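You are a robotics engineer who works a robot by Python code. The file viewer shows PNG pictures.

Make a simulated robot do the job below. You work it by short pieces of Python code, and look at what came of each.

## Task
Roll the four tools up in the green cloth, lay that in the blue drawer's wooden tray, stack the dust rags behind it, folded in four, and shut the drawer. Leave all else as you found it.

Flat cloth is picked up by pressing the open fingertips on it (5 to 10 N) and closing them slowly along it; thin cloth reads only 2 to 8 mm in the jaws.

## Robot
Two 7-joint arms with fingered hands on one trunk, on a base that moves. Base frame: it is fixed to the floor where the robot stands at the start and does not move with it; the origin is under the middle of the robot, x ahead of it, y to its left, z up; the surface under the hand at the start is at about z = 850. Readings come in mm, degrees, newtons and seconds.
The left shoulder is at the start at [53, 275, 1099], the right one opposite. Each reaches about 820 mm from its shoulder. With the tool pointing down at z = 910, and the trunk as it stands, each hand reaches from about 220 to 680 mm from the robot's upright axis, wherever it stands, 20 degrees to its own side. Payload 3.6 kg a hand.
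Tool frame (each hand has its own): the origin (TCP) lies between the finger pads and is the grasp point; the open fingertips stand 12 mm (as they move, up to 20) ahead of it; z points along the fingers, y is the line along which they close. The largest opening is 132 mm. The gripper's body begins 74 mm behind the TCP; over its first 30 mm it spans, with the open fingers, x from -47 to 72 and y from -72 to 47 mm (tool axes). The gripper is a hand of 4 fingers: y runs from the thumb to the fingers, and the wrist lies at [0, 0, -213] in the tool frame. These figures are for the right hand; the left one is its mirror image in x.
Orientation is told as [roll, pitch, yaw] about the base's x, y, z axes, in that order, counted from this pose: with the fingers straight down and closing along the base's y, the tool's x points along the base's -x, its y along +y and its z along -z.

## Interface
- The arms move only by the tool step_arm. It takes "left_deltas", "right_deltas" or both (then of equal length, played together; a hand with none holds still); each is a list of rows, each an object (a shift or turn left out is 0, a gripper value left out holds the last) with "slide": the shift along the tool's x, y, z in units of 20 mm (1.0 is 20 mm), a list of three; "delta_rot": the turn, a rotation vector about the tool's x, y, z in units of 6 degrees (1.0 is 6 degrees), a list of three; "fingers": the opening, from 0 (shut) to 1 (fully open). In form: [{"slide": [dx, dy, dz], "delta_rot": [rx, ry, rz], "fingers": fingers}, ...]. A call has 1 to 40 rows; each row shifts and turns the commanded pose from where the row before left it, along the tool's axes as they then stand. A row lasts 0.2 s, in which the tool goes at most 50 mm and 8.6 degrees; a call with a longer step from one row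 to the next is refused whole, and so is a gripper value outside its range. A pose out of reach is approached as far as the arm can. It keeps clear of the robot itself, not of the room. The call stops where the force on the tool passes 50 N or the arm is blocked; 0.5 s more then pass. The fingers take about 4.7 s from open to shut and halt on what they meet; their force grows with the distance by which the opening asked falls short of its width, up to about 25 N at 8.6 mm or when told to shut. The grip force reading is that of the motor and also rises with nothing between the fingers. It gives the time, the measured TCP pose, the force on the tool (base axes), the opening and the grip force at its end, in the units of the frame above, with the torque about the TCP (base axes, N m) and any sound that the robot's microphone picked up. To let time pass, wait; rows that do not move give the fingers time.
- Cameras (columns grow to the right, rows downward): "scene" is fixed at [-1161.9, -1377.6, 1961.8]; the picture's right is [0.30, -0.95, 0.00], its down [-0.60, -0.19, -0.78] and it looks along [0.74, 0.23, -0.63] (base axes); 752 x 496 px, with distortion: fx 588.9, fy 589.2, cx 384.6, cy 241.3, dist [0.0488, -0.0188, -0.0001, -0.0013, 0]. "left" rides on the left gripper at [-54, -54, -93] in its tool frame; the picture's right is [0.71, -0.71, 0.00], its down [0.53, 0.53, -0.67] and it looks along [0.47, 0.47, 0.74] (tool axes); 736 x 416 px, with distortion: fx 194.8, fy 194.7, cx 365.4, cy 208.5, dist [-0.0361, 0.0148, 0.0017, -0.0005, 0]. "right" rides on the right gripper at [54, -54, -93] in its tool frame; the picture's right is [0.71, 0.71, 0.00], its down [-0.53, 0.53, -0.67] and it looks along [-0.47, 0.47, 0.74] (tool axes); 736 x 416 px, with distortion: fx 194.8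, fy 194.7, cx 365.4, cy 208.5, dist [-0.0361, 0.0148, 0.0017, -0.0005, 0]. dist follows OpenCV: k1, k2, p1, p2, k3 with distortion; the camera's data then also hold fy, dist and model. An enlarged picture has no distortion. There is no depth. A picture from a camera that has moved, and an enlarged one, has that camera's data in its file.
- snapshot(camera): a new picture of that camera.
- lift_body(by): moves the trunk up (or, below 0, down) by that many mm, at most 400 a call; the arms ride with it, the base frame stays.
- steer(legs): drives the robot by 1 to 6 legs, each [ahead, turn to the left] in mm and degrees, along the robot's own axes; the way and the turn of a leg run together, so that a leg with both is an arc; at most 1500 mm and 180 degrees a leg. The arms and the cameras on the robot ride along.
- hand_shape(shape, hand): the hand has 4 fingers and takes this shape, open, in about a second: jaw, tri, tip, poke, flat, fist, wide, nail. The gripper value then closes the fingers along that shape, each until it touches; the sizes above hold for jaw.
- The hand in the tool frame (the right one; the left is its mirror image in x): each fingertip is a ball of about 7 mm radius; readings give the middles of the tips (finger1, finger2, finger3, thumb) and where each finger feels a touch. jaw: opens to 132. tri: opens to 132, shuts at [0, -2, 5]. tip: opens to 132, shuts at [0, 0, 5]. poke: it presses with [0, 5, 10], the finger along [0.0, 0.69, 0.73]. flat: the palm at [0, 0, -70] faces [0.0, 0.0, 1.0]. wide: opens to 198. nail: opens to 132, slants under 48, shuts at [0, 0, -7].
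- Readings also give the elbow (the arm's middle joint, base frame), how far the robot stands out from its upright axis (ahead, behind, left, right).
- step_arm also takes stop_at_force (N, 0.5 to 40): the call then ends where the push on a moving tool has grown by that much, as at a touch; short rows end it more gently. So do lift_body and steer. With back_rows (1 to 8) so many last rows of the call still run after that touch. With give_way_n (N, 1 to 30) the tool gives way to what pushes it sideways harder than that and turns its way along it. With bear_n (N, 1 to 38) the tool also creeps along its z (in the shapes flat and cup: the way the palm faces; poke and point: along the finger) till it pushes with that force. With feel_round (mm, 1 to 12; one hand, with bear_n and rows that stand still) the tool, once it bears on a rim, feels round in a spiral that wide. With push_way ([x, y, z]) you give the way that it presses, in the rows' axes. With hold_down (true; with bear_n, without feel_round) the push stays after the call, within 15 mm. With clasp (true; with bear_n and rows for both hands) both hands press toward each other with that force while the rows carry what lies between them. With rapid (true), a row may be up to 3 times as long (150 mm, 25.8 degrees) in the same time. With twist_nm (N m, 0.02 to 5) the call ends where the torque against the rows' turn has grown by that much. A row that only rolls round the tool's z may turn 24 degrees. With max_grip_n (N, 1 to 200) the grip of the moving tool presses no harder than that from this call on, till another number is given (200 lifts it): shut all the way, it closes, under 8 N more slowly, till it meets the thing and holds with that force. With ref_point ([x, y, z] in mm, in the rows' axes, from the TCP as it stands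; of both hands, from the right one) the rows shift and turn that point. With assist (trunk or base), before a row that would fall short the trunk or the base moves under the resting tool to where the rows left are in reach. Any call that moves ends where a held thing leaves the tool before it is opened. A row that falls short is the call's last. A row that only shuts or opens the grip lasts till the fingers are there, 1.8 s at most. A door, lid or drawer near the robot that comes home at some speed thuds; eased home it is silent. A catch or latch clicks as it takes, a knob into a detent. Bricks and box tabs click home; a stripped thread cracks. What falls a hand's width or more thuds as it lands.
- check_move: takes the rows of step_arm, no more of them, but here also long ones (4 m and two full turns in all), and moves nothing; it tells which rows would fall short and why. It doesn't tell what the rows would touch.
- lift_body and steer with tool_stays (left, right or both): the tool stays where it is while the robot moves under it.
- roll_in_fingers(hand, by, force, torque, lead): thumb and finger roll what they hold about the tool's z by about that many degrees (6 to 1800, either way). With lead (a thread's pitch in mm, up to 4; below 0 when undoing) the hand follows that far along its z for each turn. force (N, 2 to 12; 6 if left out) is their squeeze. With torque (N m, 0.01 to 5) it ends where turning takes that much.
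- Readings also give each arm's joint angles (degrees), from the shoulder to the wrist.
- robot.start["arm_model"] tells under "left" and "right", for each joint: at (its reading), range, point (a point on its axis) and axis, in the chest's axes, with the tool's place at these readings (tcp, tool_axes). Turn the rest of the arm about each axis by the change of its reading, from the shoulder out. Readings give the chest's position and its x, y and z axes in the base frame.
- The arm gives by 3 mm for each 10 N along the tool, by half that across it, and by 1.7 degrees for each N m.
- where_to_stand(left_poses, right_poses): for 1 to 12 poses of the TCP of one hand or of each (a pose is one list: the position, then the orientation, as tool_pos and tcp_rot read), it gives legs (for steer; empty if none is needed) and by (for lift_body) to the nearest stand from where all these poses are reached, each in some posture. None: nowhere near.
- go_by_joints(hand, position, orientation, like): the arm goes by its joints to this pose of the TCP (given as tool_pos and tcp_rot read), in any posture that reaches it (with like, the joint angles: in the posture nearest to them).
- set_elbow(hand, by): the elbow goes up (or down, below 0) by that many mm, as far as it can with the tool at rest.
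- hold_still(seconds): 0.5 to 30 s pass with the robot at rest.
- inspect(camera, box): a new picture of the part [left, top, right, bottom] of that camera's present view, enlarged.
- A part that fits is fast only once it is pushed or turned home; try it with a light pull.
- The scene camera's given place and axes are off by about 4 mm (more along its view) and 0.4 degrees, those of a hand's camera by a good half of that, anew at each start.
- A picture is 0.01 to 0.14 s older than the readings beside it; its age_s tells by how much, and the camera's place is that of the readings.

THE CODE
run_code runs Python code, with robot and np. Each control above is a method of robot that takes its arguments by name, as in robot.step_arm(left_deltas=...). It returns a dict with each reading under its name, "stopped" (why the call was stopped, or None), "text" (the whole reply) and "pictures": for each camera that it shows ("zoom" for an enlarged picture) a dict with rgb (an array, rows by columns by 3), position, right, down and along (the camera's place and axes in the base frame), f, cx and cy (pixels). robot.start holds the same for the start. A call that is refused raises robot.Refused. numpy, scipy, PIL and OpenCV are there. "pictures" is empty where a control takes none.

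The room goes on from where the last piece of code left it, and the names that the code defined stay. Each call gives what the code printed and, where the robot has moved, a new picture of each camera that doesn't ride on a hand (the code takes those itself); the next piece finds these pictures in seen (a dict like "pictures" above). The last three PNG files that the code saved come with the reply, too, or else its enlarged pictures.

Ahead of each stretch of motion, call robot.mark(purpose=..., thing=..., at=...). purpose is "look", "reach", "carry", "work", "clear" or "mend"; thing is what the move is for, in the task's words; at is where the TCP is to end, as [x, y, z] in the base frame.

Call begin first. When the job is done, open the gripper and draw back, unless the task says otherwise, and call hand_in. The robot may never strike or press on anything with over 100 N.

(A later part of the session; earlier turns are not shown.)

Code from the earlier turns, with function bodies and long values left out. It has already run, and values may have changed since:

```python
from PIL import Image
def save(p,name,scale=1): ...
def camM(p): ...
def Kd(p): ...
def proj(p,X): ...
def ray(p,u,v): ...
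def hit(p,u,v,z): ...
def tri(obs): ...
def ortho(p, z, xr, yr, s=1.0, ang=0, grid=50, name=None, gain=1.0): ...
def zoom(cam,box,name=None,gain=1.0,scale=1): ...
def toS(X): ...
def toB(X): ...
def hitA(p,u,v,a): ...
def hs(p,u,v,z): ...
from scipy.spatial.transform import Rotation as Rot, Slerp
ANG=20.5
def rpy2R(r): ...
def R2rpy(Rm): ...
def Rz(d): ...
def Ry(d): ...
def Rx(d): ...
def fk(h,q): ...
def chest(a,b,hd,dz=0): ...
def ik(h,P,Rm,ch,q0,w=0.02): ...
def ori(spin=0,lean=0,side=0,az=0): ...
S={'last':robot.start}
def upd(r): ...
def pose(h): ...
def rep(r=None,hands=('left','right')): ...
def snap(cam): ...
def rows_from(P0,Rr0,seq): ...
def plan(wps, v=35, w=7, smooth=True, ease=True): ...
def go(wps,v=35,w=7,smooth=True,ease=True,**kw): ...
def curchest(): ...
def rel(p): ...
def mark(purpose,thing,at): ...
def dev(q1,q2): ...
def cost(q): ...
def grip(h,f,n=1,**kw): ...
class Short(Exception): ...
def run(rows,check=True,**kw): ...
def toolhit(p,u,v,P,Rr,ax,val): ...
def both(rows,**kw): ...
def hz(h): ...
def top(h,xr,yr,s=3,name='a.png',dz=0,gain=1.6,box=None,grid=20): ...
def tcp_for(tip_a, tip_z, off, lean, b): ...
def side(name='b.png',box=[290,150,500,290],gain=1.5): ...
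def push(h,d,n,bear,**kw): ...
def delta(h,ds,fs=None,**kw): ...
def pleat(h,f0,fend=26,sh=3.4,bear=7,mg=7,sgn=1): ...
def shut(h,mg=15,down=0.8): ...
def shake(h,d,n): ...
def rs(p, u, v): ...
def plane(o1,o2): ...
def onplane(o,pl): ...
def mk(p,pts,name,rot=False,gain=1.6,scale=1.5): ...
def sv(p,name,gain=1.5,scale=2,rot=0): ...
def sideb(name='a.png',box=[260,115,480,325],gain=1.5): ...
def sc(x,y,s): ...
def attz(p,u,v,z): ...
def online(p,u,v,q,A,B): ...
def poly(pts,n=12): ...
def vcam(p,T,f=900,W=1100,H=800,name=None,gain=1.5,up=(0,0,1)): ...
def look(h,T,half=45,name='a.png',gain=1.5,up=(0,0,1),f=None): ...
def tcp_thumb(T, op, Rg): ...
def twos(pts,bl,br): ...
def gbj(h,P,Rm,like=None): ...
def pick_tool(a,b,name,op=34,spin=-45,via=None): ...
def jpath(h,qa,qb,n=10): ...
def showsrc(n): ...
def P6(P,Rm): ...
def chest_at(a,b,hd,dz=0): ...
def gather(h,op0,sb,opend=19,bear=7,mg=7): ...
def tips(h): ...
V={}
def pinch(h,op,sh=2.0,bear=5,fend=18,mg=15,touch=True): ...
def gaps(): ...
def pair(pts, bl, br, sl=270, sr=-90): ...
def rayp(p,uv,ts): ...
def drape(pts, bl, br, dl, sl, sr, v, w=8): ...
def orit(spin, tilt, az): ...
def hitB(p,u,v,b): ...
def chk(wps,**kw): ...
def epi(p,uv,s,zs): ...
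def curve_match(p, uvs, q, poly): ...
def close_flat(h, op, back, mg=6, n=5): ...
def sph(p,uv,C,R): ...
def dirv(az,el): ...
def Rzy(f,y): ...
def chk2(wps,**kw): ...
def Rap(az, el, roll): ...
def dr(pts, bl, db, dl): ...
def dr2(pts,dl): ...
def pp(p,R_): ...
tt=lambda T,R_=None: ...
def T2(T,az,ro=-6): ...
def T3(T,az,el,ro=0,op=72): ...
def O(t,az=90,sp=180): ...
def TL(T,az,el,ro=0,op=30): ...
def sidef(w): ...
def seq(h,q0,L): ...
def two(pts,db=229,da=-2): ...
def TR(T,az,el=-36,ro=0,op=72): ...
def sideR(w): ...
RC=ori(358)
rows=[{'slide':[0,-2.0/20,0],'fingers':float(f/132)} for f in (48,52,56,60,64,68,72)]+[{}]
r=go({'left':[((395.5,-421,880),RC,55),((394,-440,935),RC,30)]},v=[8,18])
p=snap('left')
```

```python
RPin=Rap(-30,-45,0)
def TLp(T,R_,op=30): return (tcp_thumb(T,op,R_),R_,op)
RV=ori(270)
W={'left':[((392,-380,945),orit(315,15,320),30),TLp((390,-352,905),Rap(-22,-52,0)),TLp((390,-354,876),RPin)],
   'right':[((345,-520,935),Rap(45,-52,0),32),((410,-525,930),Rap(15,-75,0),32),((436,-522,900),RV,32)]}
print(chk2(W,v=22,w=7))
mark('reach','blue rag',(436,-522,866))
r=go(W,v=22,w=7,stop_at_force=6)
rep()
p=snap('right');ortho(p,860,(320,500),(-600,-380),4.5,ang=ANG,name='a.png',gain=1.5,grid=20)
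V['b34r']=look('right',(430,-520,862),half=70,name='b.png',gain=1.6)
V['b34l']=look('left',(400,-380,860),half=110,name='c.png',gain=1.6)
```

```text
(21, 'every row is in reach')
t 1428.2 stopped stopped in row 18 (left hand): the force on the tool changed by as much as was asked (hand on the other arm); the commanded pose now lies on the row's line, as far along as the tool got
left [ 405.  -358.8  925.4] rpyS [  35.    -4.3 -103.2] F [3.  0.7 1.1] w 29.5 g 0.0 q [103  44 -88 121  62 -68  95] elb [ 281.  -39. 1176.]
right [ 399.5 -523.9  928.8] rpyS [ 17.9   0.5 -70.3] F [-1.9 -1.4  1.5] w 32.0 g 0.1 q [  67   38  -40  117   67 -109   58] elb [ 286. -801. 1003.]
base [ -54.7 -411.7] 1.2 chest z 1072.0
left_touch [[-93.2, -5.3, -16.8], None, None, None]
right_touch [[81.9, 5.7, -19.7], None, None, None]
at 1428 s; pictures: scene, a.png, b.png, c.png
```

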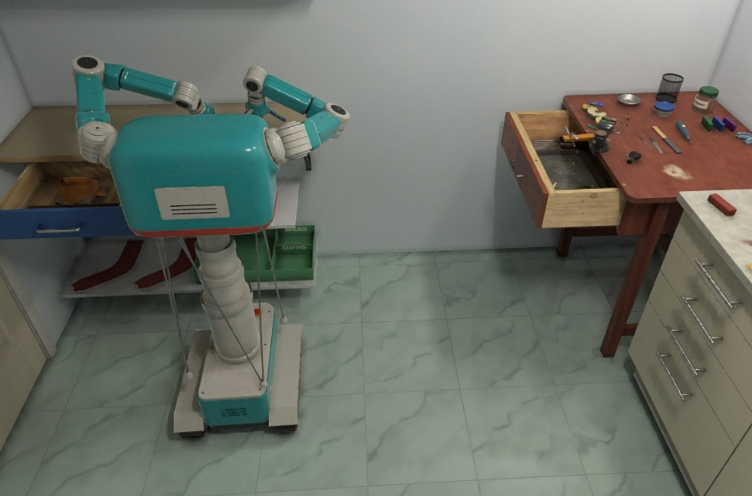

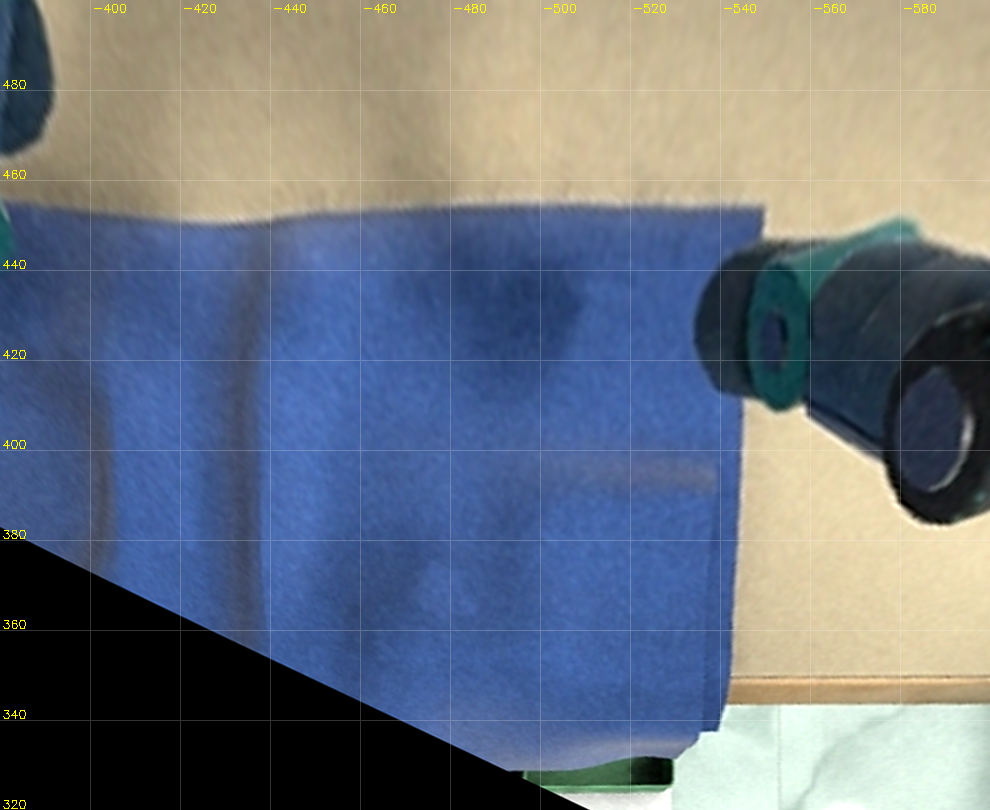

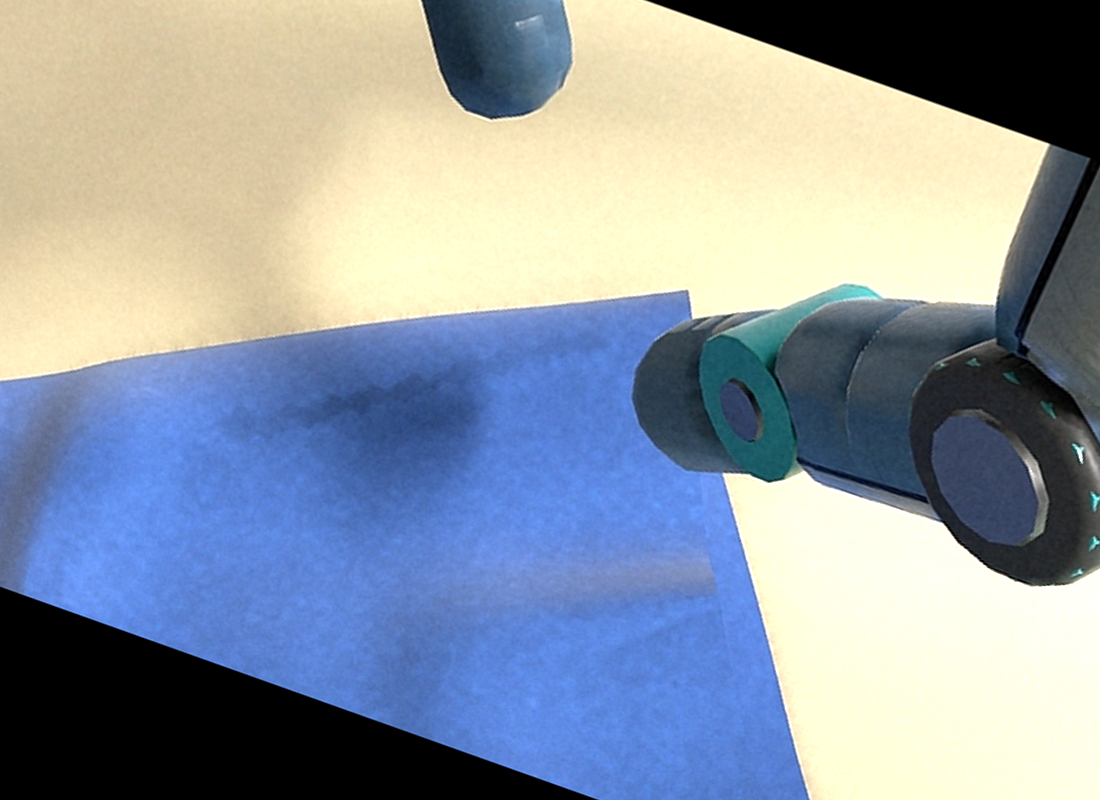

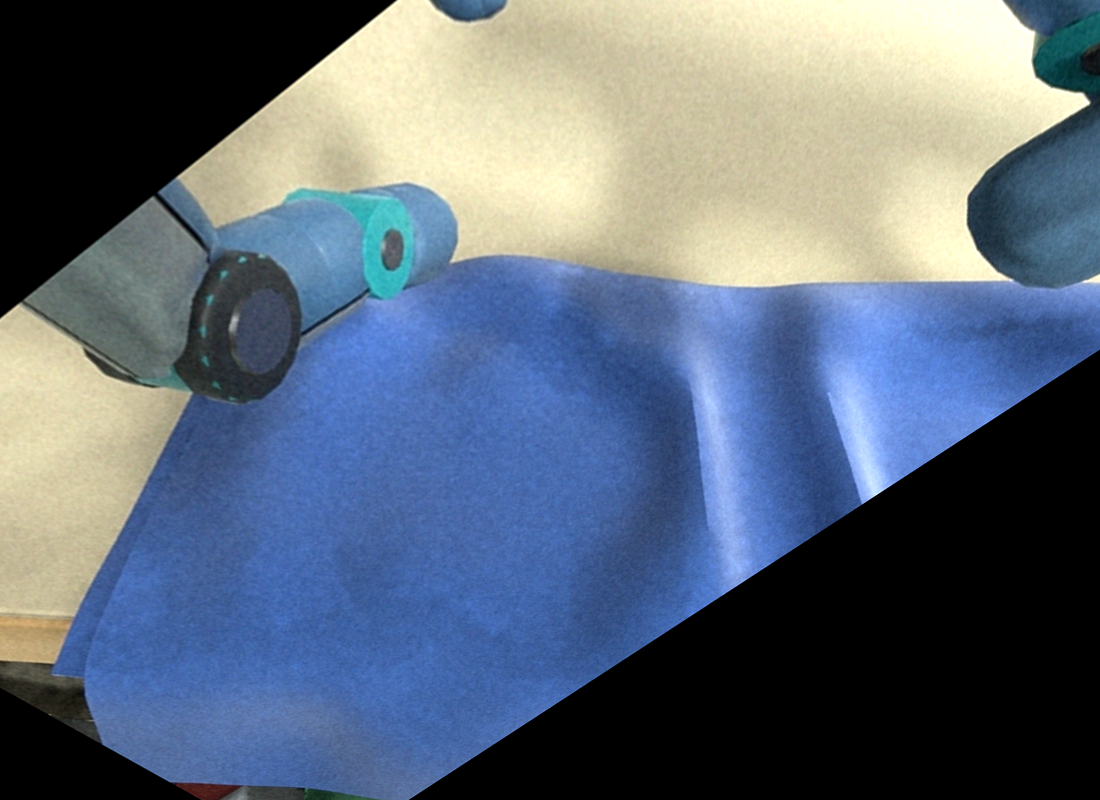

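```python
def hpts(h,P,Rm,op):
    s=1 if h=='right' else -1;g=op/2+7;sx=78 if op<10 else 96;sz=3 if op<10 else -9
    L=[]
    def chain(pts,r):
        for a,b in zip(pts[:-1],pts[1:]):
            for t in (0,0.33,0.66): L.append((*(np.array(a)*(1-t)+np.array(b)*t),r))
    for e in (1,-1):
        chain([(0,e*g,5),(0,e*(g+10),-12),(0,e*min(75,g+31),-39),(0,e*36,-80)],10)
        chain([(e*sx,0,sz),(e*(sx-7),0,sz-18),(e*(sx-22),0,sz-40),(e*38,0,-80)],10)
    L+= [(0,0,-112,54),(0,0,-165,45),(0,0,-213,52),(s*58,-58,-102,24)]
    A=np.array(L,float);return np.asarray(P)+toS(A[:,:3]@Rm.T),A[:,3]
def hh(W,n=8,ops=None):
    st={h:(toS(pose(h)[0]),pose(h)[1],S['last'][h+'_gripper_width']) for h in ('left','right')};out=[]
    m=len(next(iter(W.values())))
    for i in range(m):
        nx={h:((st[h][0] if (h not in W or W[h][i][0] is None) else np.array(W[h][i][0],float)),(st[h][1] if (h not in W or W[h][i][1] is None) else W[h][i][1]),(st[h][2] if (h not in W or W[h][i][2] is None) else W[h][i][2])) for h in st}
        ds=[]
        for t in np.linspace(0,1,n+1)[1:]:
            Q={}
            for h in st:
                Rm=Slerp([0,1],Rot.from_matrix([st[h][1],nx[h][1]]))(t).as_matrix()
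                Q[h]=hpts(h,st[h][0]*(1-t)+nx[h][0]*t,Rm,max(st[h][2],nx[h][2]) if t<1 else nx[h][2])
            D=np.linalg.norm(Q['left'][0][:,None]-Q['right'][0][None],axis=2)-Q['left'][1][:,None]-Q['right'][1][None];ds.append(D.min())
        out.append([int(round(x)) for x in ds]);st=nx
    return out
print(hh({'left':[(None,None,None)]},n=1))
Lp=toS(pose('left')[0]);Rl=pose('left')[1]
W={'left':[(Lp+[2,20,-6],Rl,30),TLp((390,-340,882),Rap(-30,-47,0)),TLp((390,-352,876),RPin),TLp((390,-354,874),RPin)],
   'right':[((399,-545,935),Rap(19,-72,0),32),((425,-548,940),Rap(8,-80,0),32),((438,-535,925),RV,32),((438,-524,895),RV,32)]}
print(hh(W,n=4),chk2(W,v=16,w=5))
```

```text
[[-11]]
[[-9, -6, 2, 11], [10, 23, 40, 59], [62, 66, 62, 58], [53, 49, 45, 42]] (11, 'every row is in reach')
at 1428 s; pictures: scene
```

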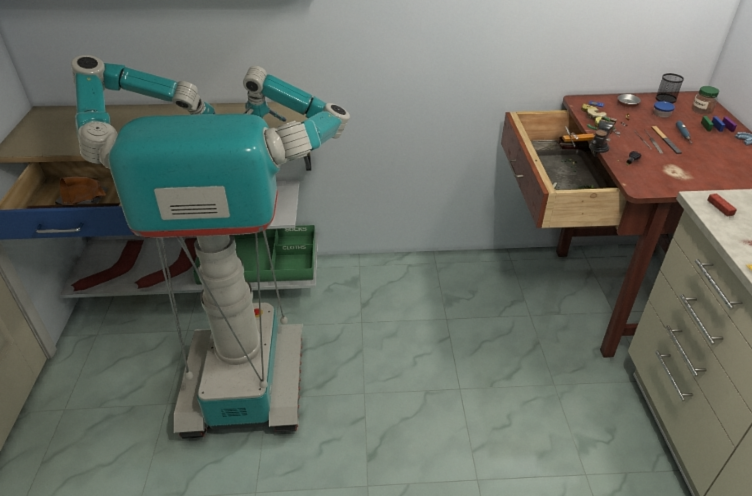

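```python
W['right'][0]=((395,-546,933),Rap(19,-72,0),32);W['left'][0]=(Lp+[4,20,-4],Rl,30)
r=go(W,v=14,w=5,stop_at_force=6)
rep()
p=snap('right');ortho(p,860,(320,500),(-600,-380),4.5,ang=ANG,name='a.png',gain=1.5,grid=20)
V['b35l']=look('left',(410,-440,860),half=110,name='c.png',gain=1.6)
p=snap('left');ortho(p,851,(300,500),(-560,-260),3.5,ang=ANG,name='b.png',gain=1.5,grid=20)
```

```text
t 1432.8 stopped None
left [ 400.6 -360.8  892.9] rpyS [  45.1   -0.2 -120.3] F [ 2.  -0.4  1. ] w 29.5 g 0.0 q [ 96  47 -92 128  40 -61  89] elb [ 279.  -11. 1141.]
right [ 438.4 -524.7  894.9] rpyS [  0.2  -0.1 -90. ] F [-0.6  0.1  1. ] w 32.0 g 0.1 q [ 83  40 -63  91  87 -97  69] elb [ 305. -780. 1074.]
base [ -54.6 -411.6] 1.2 chest z 1072.1
at 1433 s; pictures: scene, a.png, c.png, b.png
```

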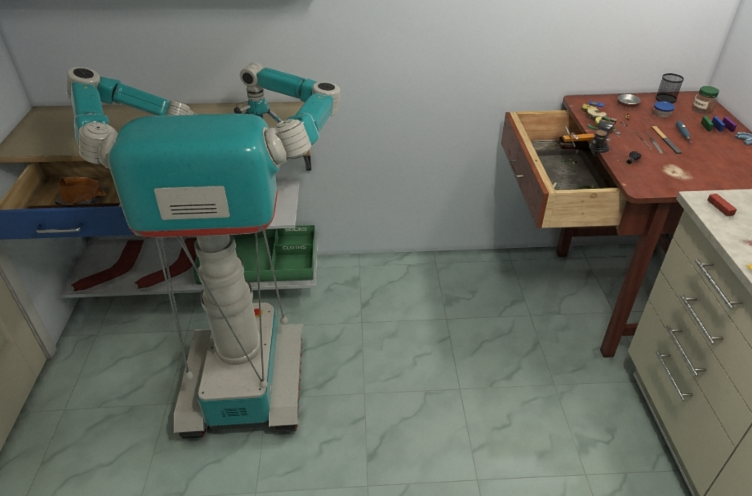

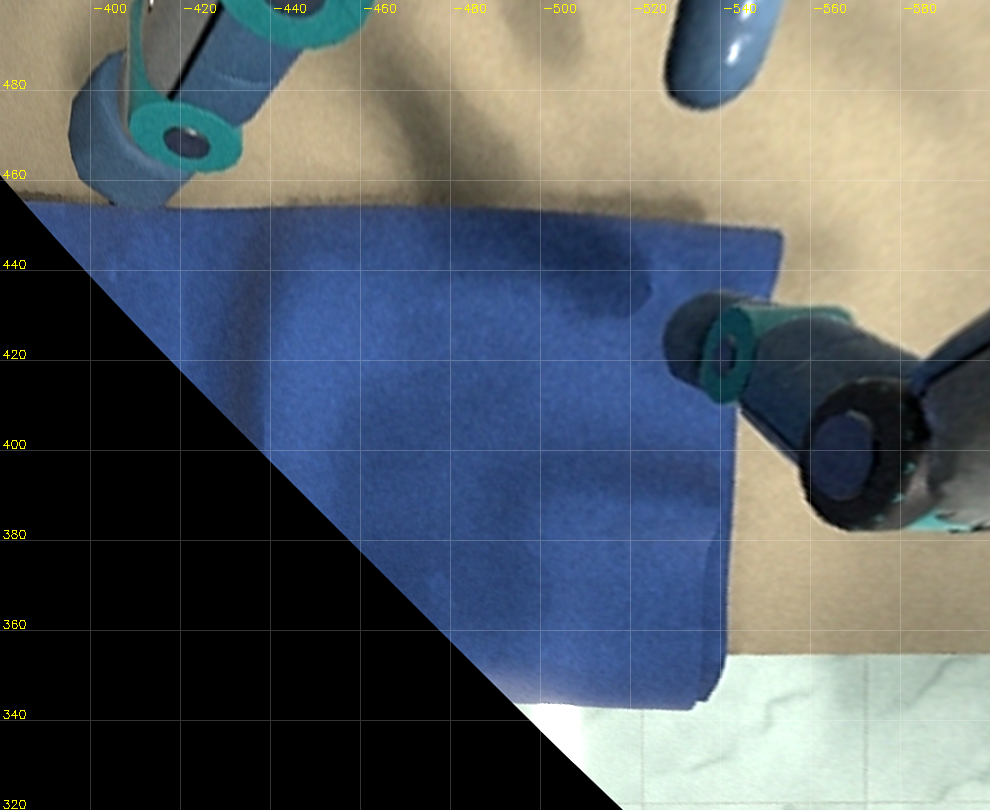

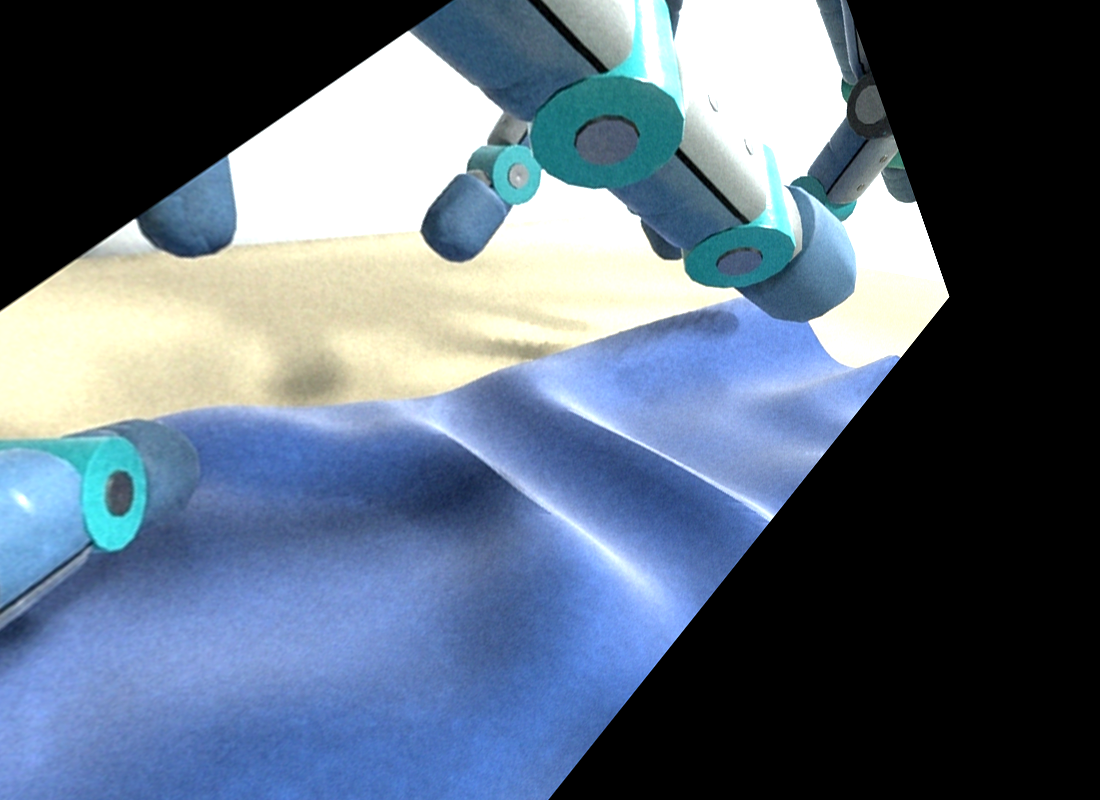

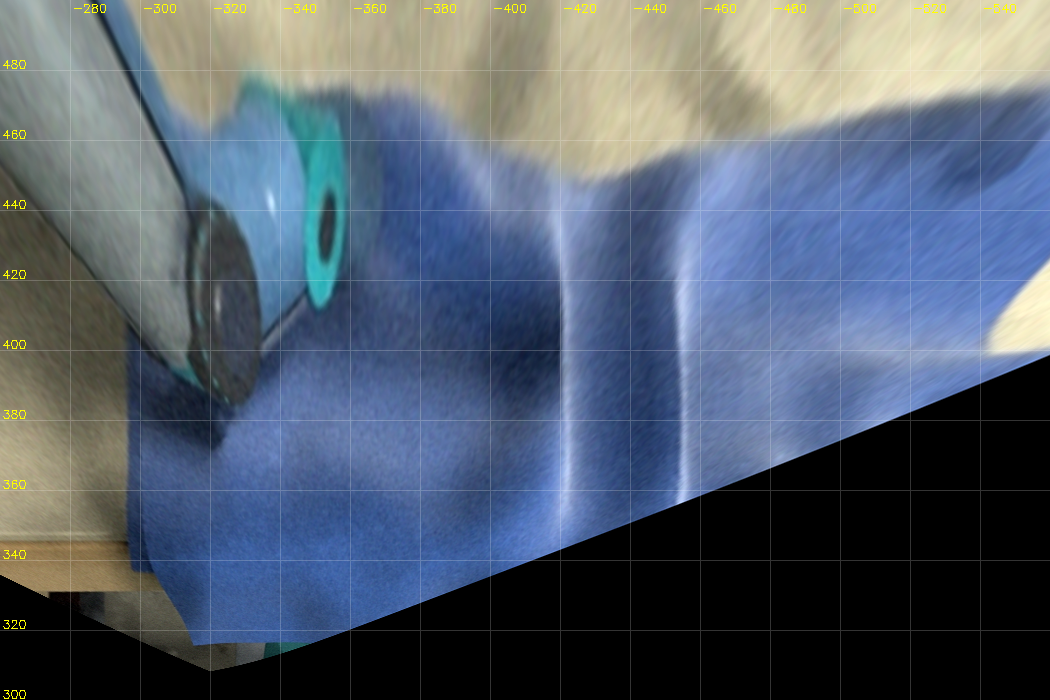

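```python
rep()
pl=snap('left');pr=snap('right');ps=snap('scene')
Image.fromarray(np.clip(np.vstack([pl['rgb'],pr['rgb']])*1.4,0,255).astype(np.uint8)).save('a.png')
ortho(pr,852,(300,640),(-640,-240),2,ang=ANG,name='b.png',gain=1.5,grid=50)
Image.fromarray(ps['rgb']).save('c.png')
```

```text
t 1432.8 stopped None
left [ 400.6 -360.8  892.9] rpyS [  45.1   -0.2 -120.3] F [ 2.  -0.4  1. ] w 29.5 g 0.0 q [ 96  47 -92 128  40 -61  89] elb [ 279.  -11. 1141.]
right [ 438.4 -524.7  894.9] rpyS [  0.2  -0.1 -90. ] F [-0.6  0.1  1. ] w 32.0 g 0.1 q [ 83  40 -63  91  87 -97  69] elb [ 305. -780. 1074.]
base [ -54.6 -411.6] 1.2 chest z 1072.1
at 1433 s; pictures: a.png, b.png, c.png
```

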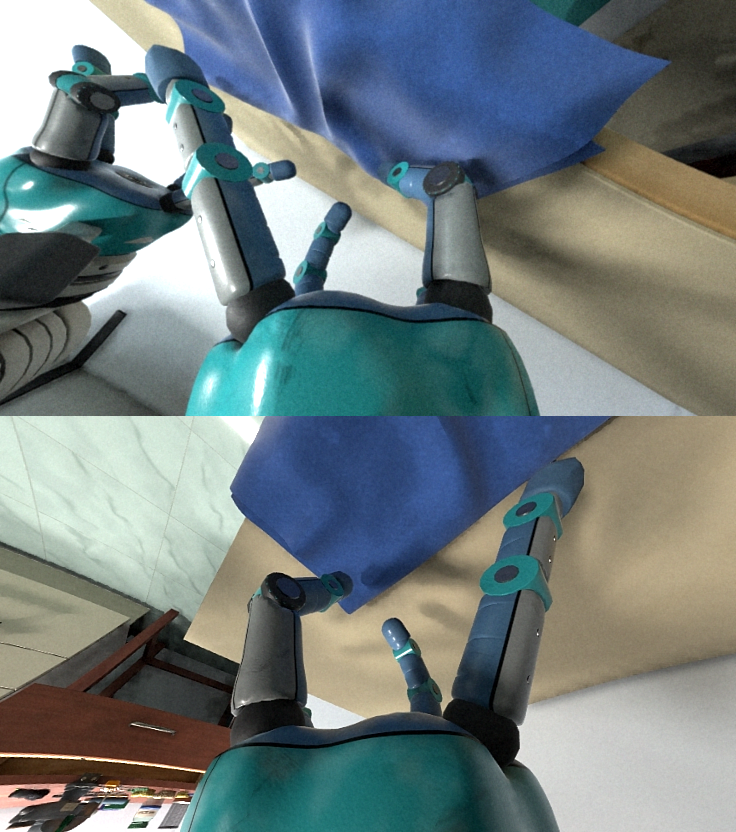

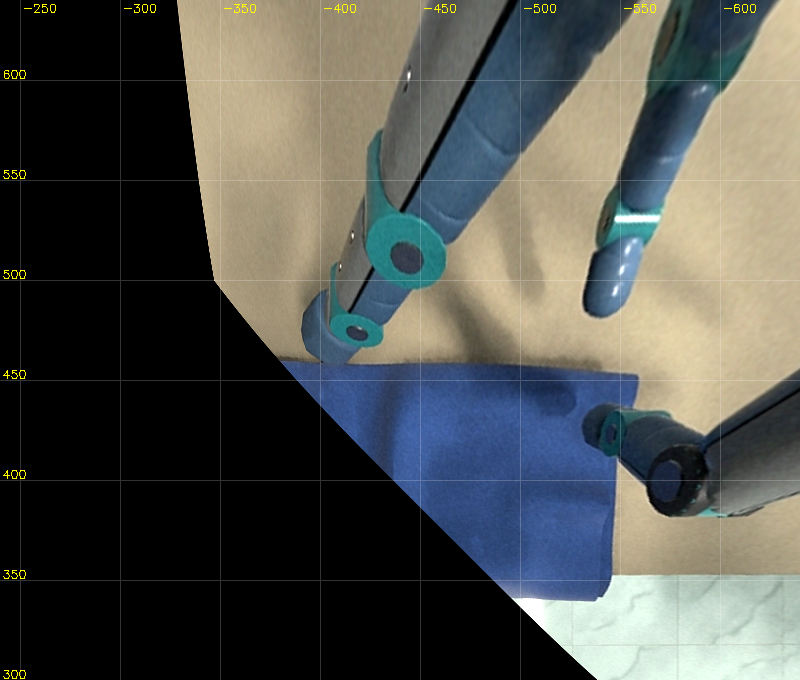

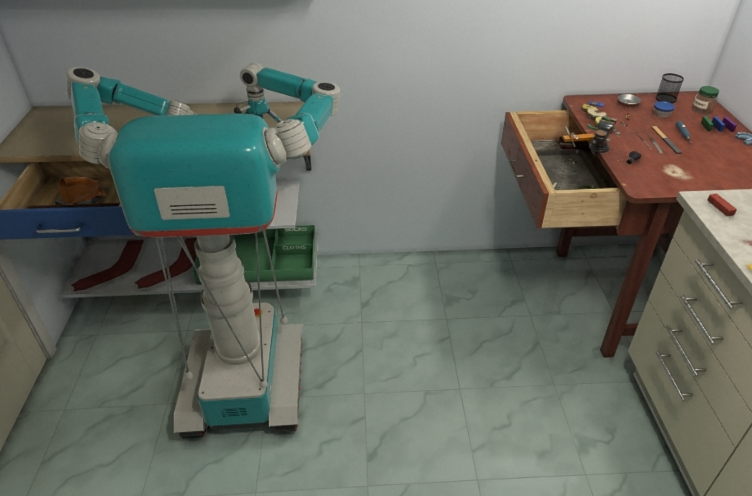

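```python
mark('reach','blue dust rag (pin it)',(400.6,-360.8,878))
r=delta('left',[[0,0,-4]]*2+[[0,0,-1.5]]*7,stop_at_force=2.0);rep(hands=('left',))
P,Rr=pose('left');t=np.array(S['last']['left_fingertips']);print('thumb',toS(P+Rr@t[3]).round(1),S['last'].get('left_touch'))
mark('reach','blue dust rag (its fold)',(439,-524.7,867))
r=delta('right',[[0.5,0,-6]]*3+[[0,0,-2]]*6,stop_at_force=2.5);rep(hands=('right',));tips('right')
pl=snap('left');pr=snap('right')
Image.fromarray(np.clip(np.vstack([pl['rgb'],pr['rgb']])*1.4,0,255).astype(np.uint8)).save('a.png')
look('right',(440,-525,858),half=50,name='b.png')
```

```text
t 1435.1 stopped None
left [ 400.6 -361.1  874.5] rpyS [  45.1   -0.1 -120.3] F [ 2.  -0.6  1.9] w 29.5 g 0.1 q [ 93  46 -93 127  36 -61  90] elb [ 282.  -13. 1125.]
base [ -54.7 -411.7] 1.2 chest z 1072.2
thumb [ 390.7 -355.2  855.4] None
t 1437.7 stopped stopped in row 9 (right hand): the force on the tool changed by as much as was asked; the commanded pose now lies on the row's line, as far along as the tool got
right [ 439.7 -524.1  867.5] rpyS [  0.2   0.  -90. ] F [-0.1 -0.2  1.7] w 32.8 g 0.1 q [ 80  39 -64  91  84 -95  68] elb [ 304. -780. 1059.]
base [ -54.6 -411.6] 1.2 chest z 1072.1
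right tips [[92.3, 0.4, -6.2], [0.1, 23.0, 5.5], [-94.6, 0.0, -7.4], [0.2, -22.7, 4.9]] w 32.8 g 0.1 None
at 1438 s; pictures: scene, a.png, b.png
```

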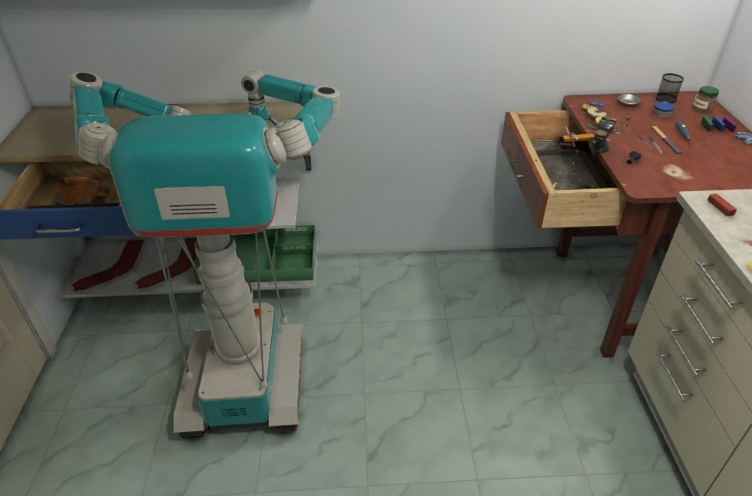

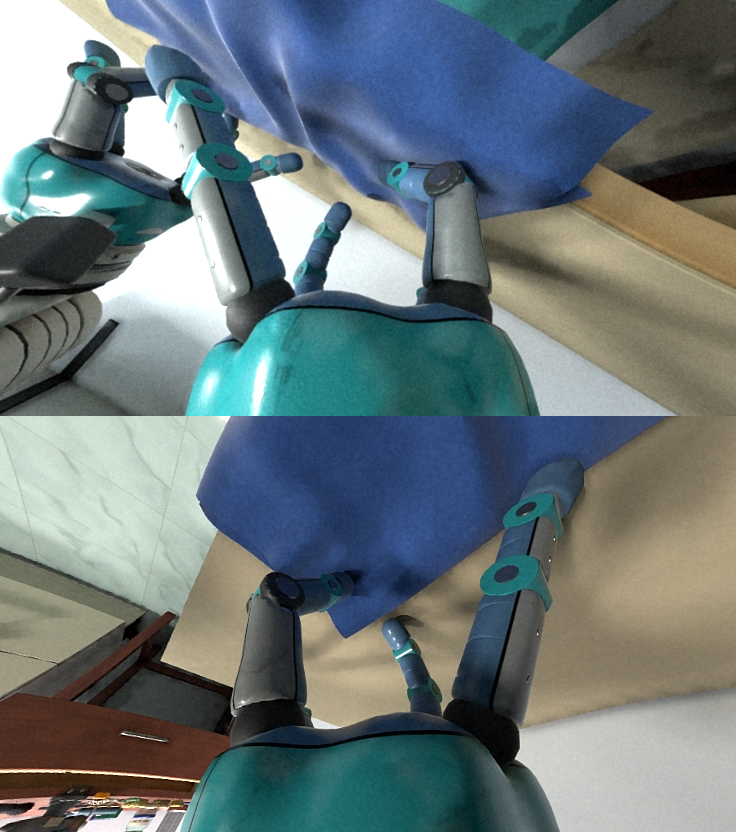

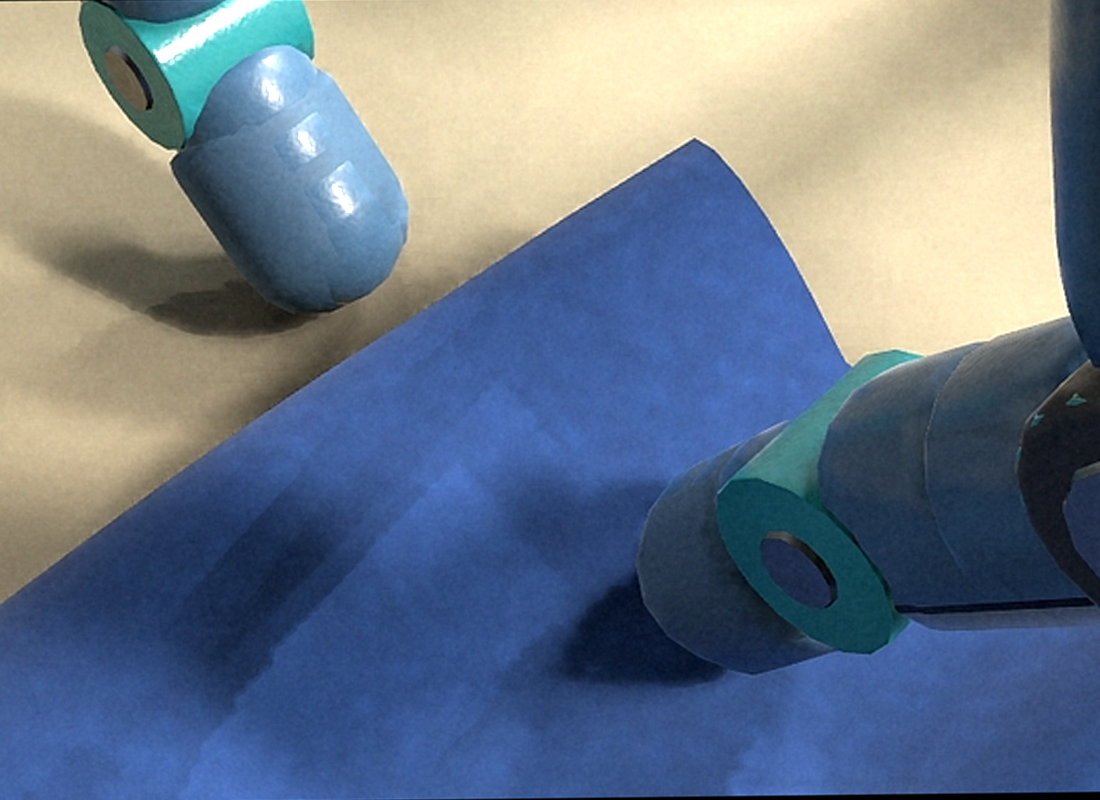

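```python
mark('work','blue dust rag (take its fold)',(437,-524.1,868))
r=delta('left',[[0,0,-0.6],[0,0,-0.6],[0,0,0]]);rep(hands=('left',))
r=close_flat('right',32,(-2,0,0.5),mg=10,n=5)
r=shut('right',mg=10,down=0);rep();tips('right')
pl=snap('left');pr=snap('right')
Image.fromarray(np.clip(np.vstack([pl['rgb'],pr['rgb']])*1.4,0,255).astype(np.uint8)).save('a.png')
look('right',(440,-525,858),half=50,name='b.png')
```

```text
t 1438.3 stopped None
left [ 400.4 -361.1  874.2] rpyS [  45.1   -0.1 -120.3] F [ 2.3 -0.7  2.6] w 29.5 g 0.1 q [ 93  46 -93 127  36 -61  90] elb [ 281.  -12. 1125.]
base [ -54.6 -411.6] 1.2 chest z 1072.2
right tips [[76.3, 0.4, 4.1], [-0.1, 6.4, 2.4], [-80.7, -0.5, 1.8], [0.0, -7.7, 2.7]] w 11.2 g 9.8 None
right shut gap 14.1 w 11.2 g 10.4 None
t 1442.1 stopped None
left [ 400.2 -360.9  874.3] rpyS [  45.    -0.1 -120.3] F [ 2.5 -0.8  3.6] w 28.4 g 0.0 q [ 93  46 -93 127  36 -61  89] elb [ 281.  -12. 1125.]
right [ 438.6 -523.8  868. ] rpyS [  0.2   0.  -90. ] F [-0.1 -0.1  1.5] w 11.2 g 10.4 q [ 80  39 -64  91  84 -95  68] elb [ 304. -780. 1059.]
base [ -54.7 -411.7] 1.2 chest z 1072.2
right tips [[75.1, 0.5, 3.9], [-0.1, 6.4, 2.4], [-76.5, -0.5, 4.4], [0.0, -7.7, 2.7]] w 11.2 g 10.4 None
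at 1442 s; pictures: scene, a.png, b.png
```

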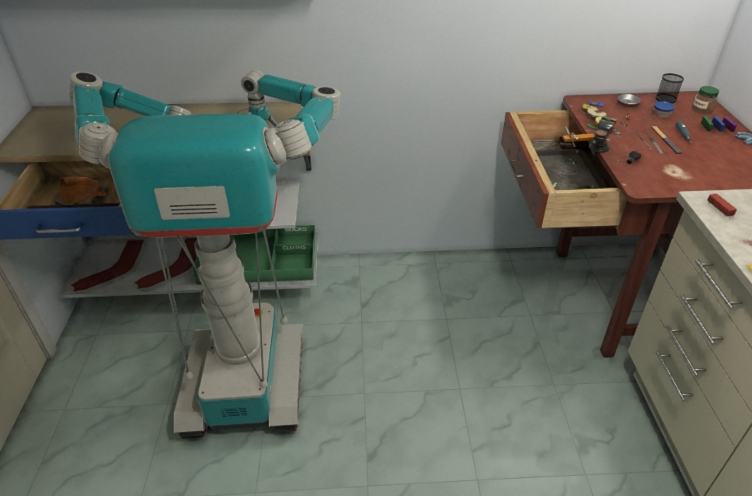

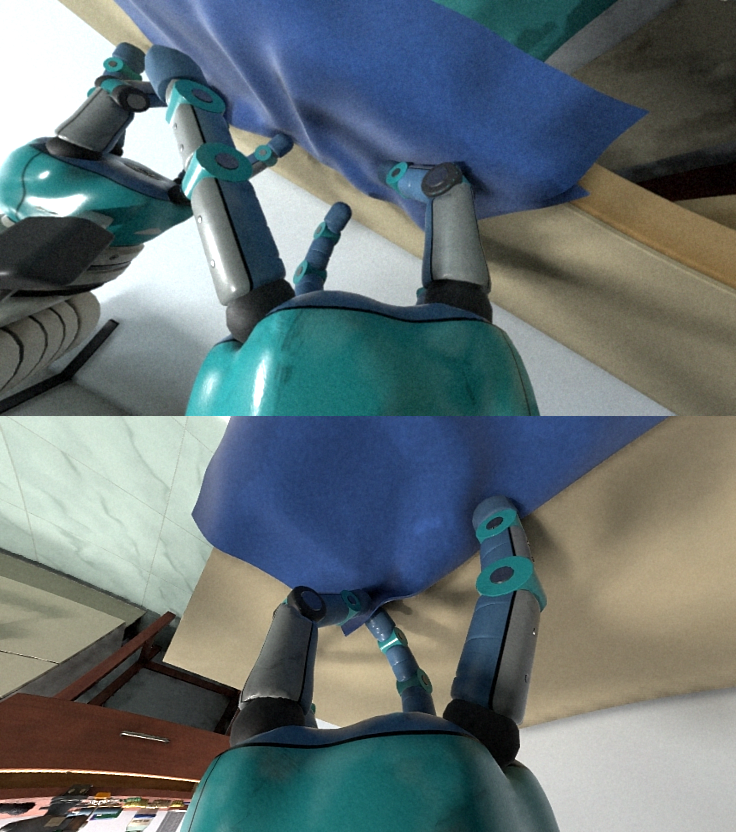

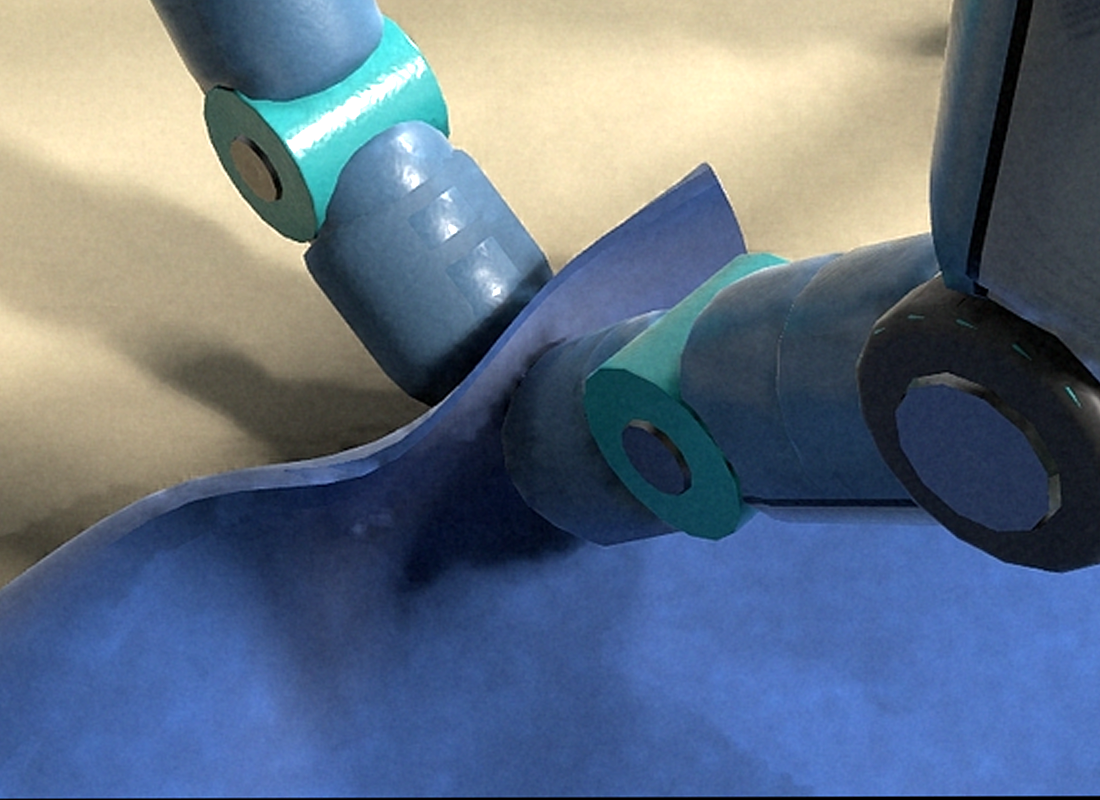

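```python
PIN=np.array([390.7,-355.0]);P0=toS(pose('right')[0]);rel=P0[:2]-PIN;rad=np.linalg.norm(rel);th0=np.degrees(np.arctan2(rel[1],rel[0]));print(rad,th0)
print(np.degrees(Rot.from_matrix(Rap(0,-90,0).T@pose('right')[1]).magnitude()))
def sw(d,el,z=872,rr=None):
    rr=rr or rad;t=np.radians(th0+d);return (np.array([PIN[0]+rr*np.cos(t),PIN[1]+rr*np.sin(t),z]),Rap(d,el,0),None)
W={'right':[sw(8,-86,871),sw(18,-80,872),sw(30,-73,872),sw(42,-67,872),sw(54,-62,872),sw(65,-60,872)]}
for w_ in W['right']: print(w_[0].round())
print(hh(W,n=3));print(chk2(W,v=12,w=5))
```

```text
175.40480749822342 -74.1689482081771
0.19999999999999654
[ 462. -515.  871.]
[ 488. -501.  872.]
[ 517. -477.  872.]
[ 539. -448.  872.]
[ 555. -415.  872.]
[ 564. -383.  872.]
[[41, 40, 40], [38, 37, 37], [36, 36, 36], [36, 36, 37], [37, 38, 39], [40, 41, 43]]
(18, 'every row is in reach')
at 1442 s; pictures: scene
```

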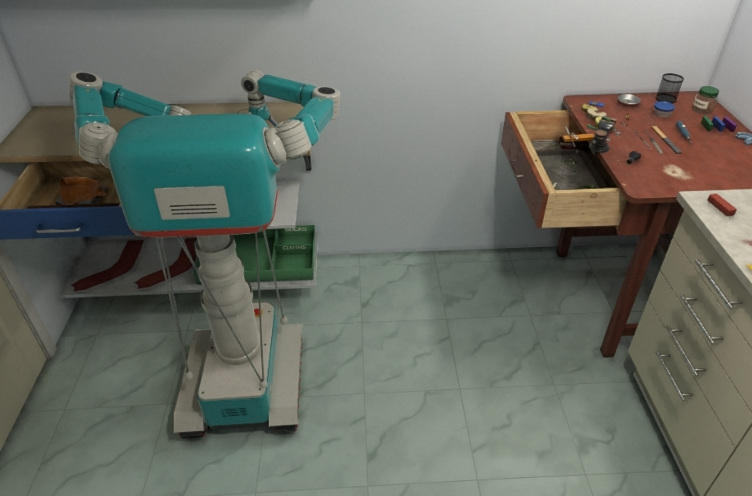

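```python
mark('work','blue dust rag (turn it so that its short end overhangs)',(564,-383,872))
r=go({'right':W['right'][:3]},v=12,w=5);rep();tips('right')
pl=snap('left');pr=snap('right')
Image.fromarray(np.clip(np.vstack([pl['rgb'],pr['rgb']])*1.4,0,255).astype(np.uint8)).save('a.png')
o1=ortho(pl,850,(280,620),(-620,-240),1.6,ang=ANG,gain=1.5,grid=50);o2=ortho(pr,855,(280,620),(-620,-240),1.6,ang=ANG,gain=1.5,grid=50)
Image.fromarray(np.hstack([o1,o2])).save('b.png')
```

```text
t 1444.3 stopped None
left [ 400.5 -361.   874.3] rpyS [  45.1   -0.1 -120.3] F [ 2.7 -1.2  3.8] w 30.2 g 0.1 q [ 93  46 -93 127  36 -61  90] elb [ 281.  -12. 1125.]
right [ 516.4 -477.9  872.1] rpyS [ 16.9   0.2 -60.4] F [-0.7  0.1  1.9] w 11.2 g 9.9 q [ 82  34 -64  82  74 -81  35] elb [ 310. -755. 1058.]
base [ -54.7 -411.7] 1.2 chest z 1072.2
right tips [[75.1, 0.5, 3.9], [-0.1, 6.4, 2.4], [-74.5, -1.3, 4.0], [0.0, -7.7, 2.7]] w 11.2 g 9.9 None
at 1444 s; pictures: scene, a.png, b.png
```

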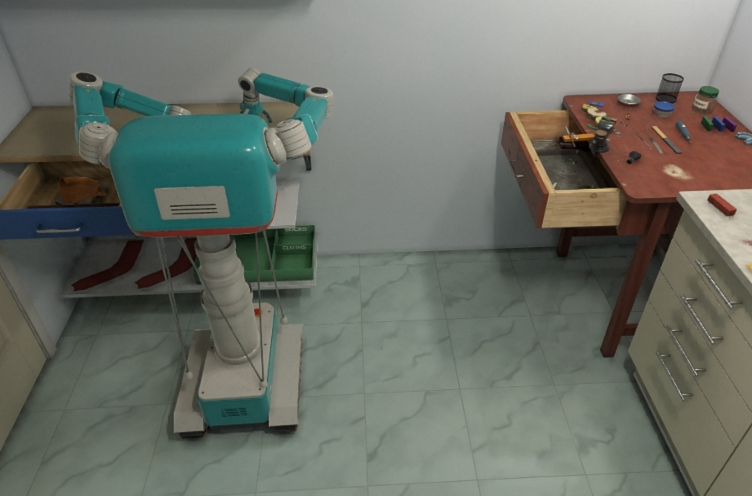

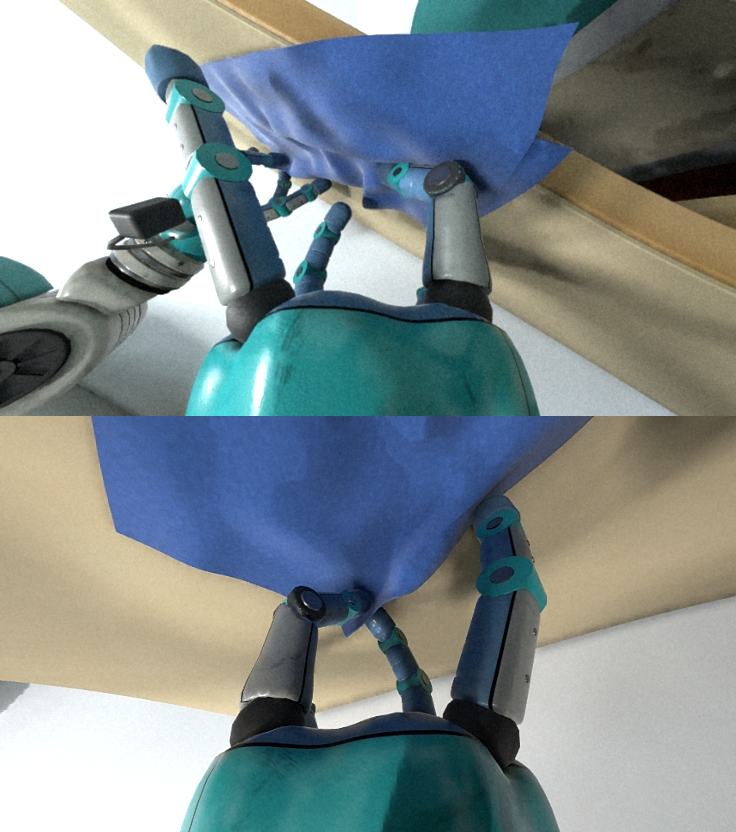

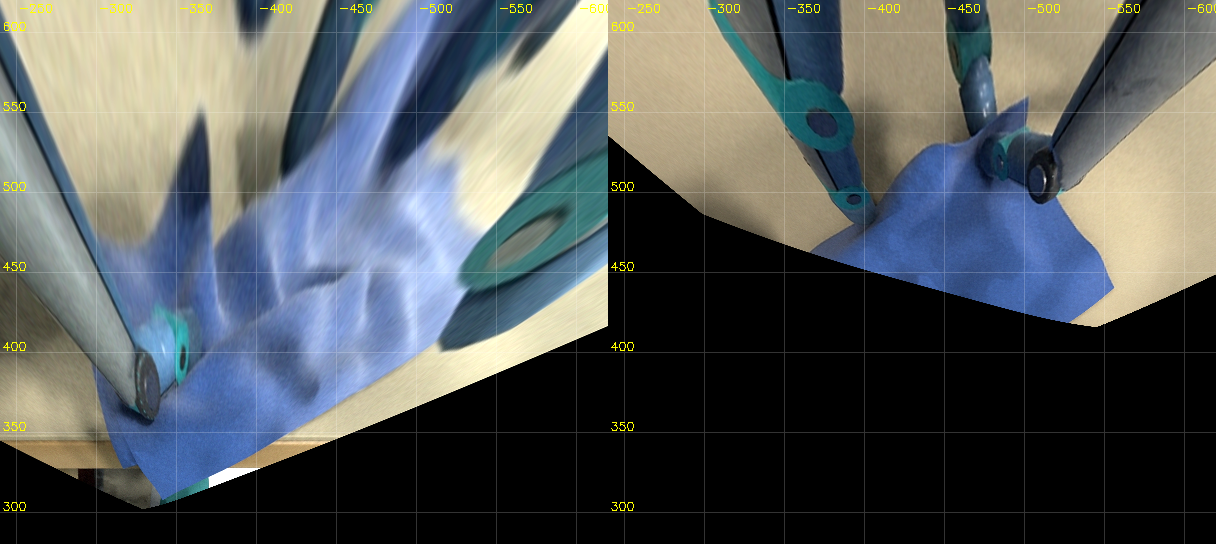

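```python
look('left',(380,-340,852),half=85,name='a.png',gain=1.6)
look('left',(450,-400,858),half=60,name='b.png',gain=1.4)
zoom('scene',[150,85,300,160],'c.png',gain=1.3)
```

```text
at 1444 s; pictures: a.png, b.png, c.png
```

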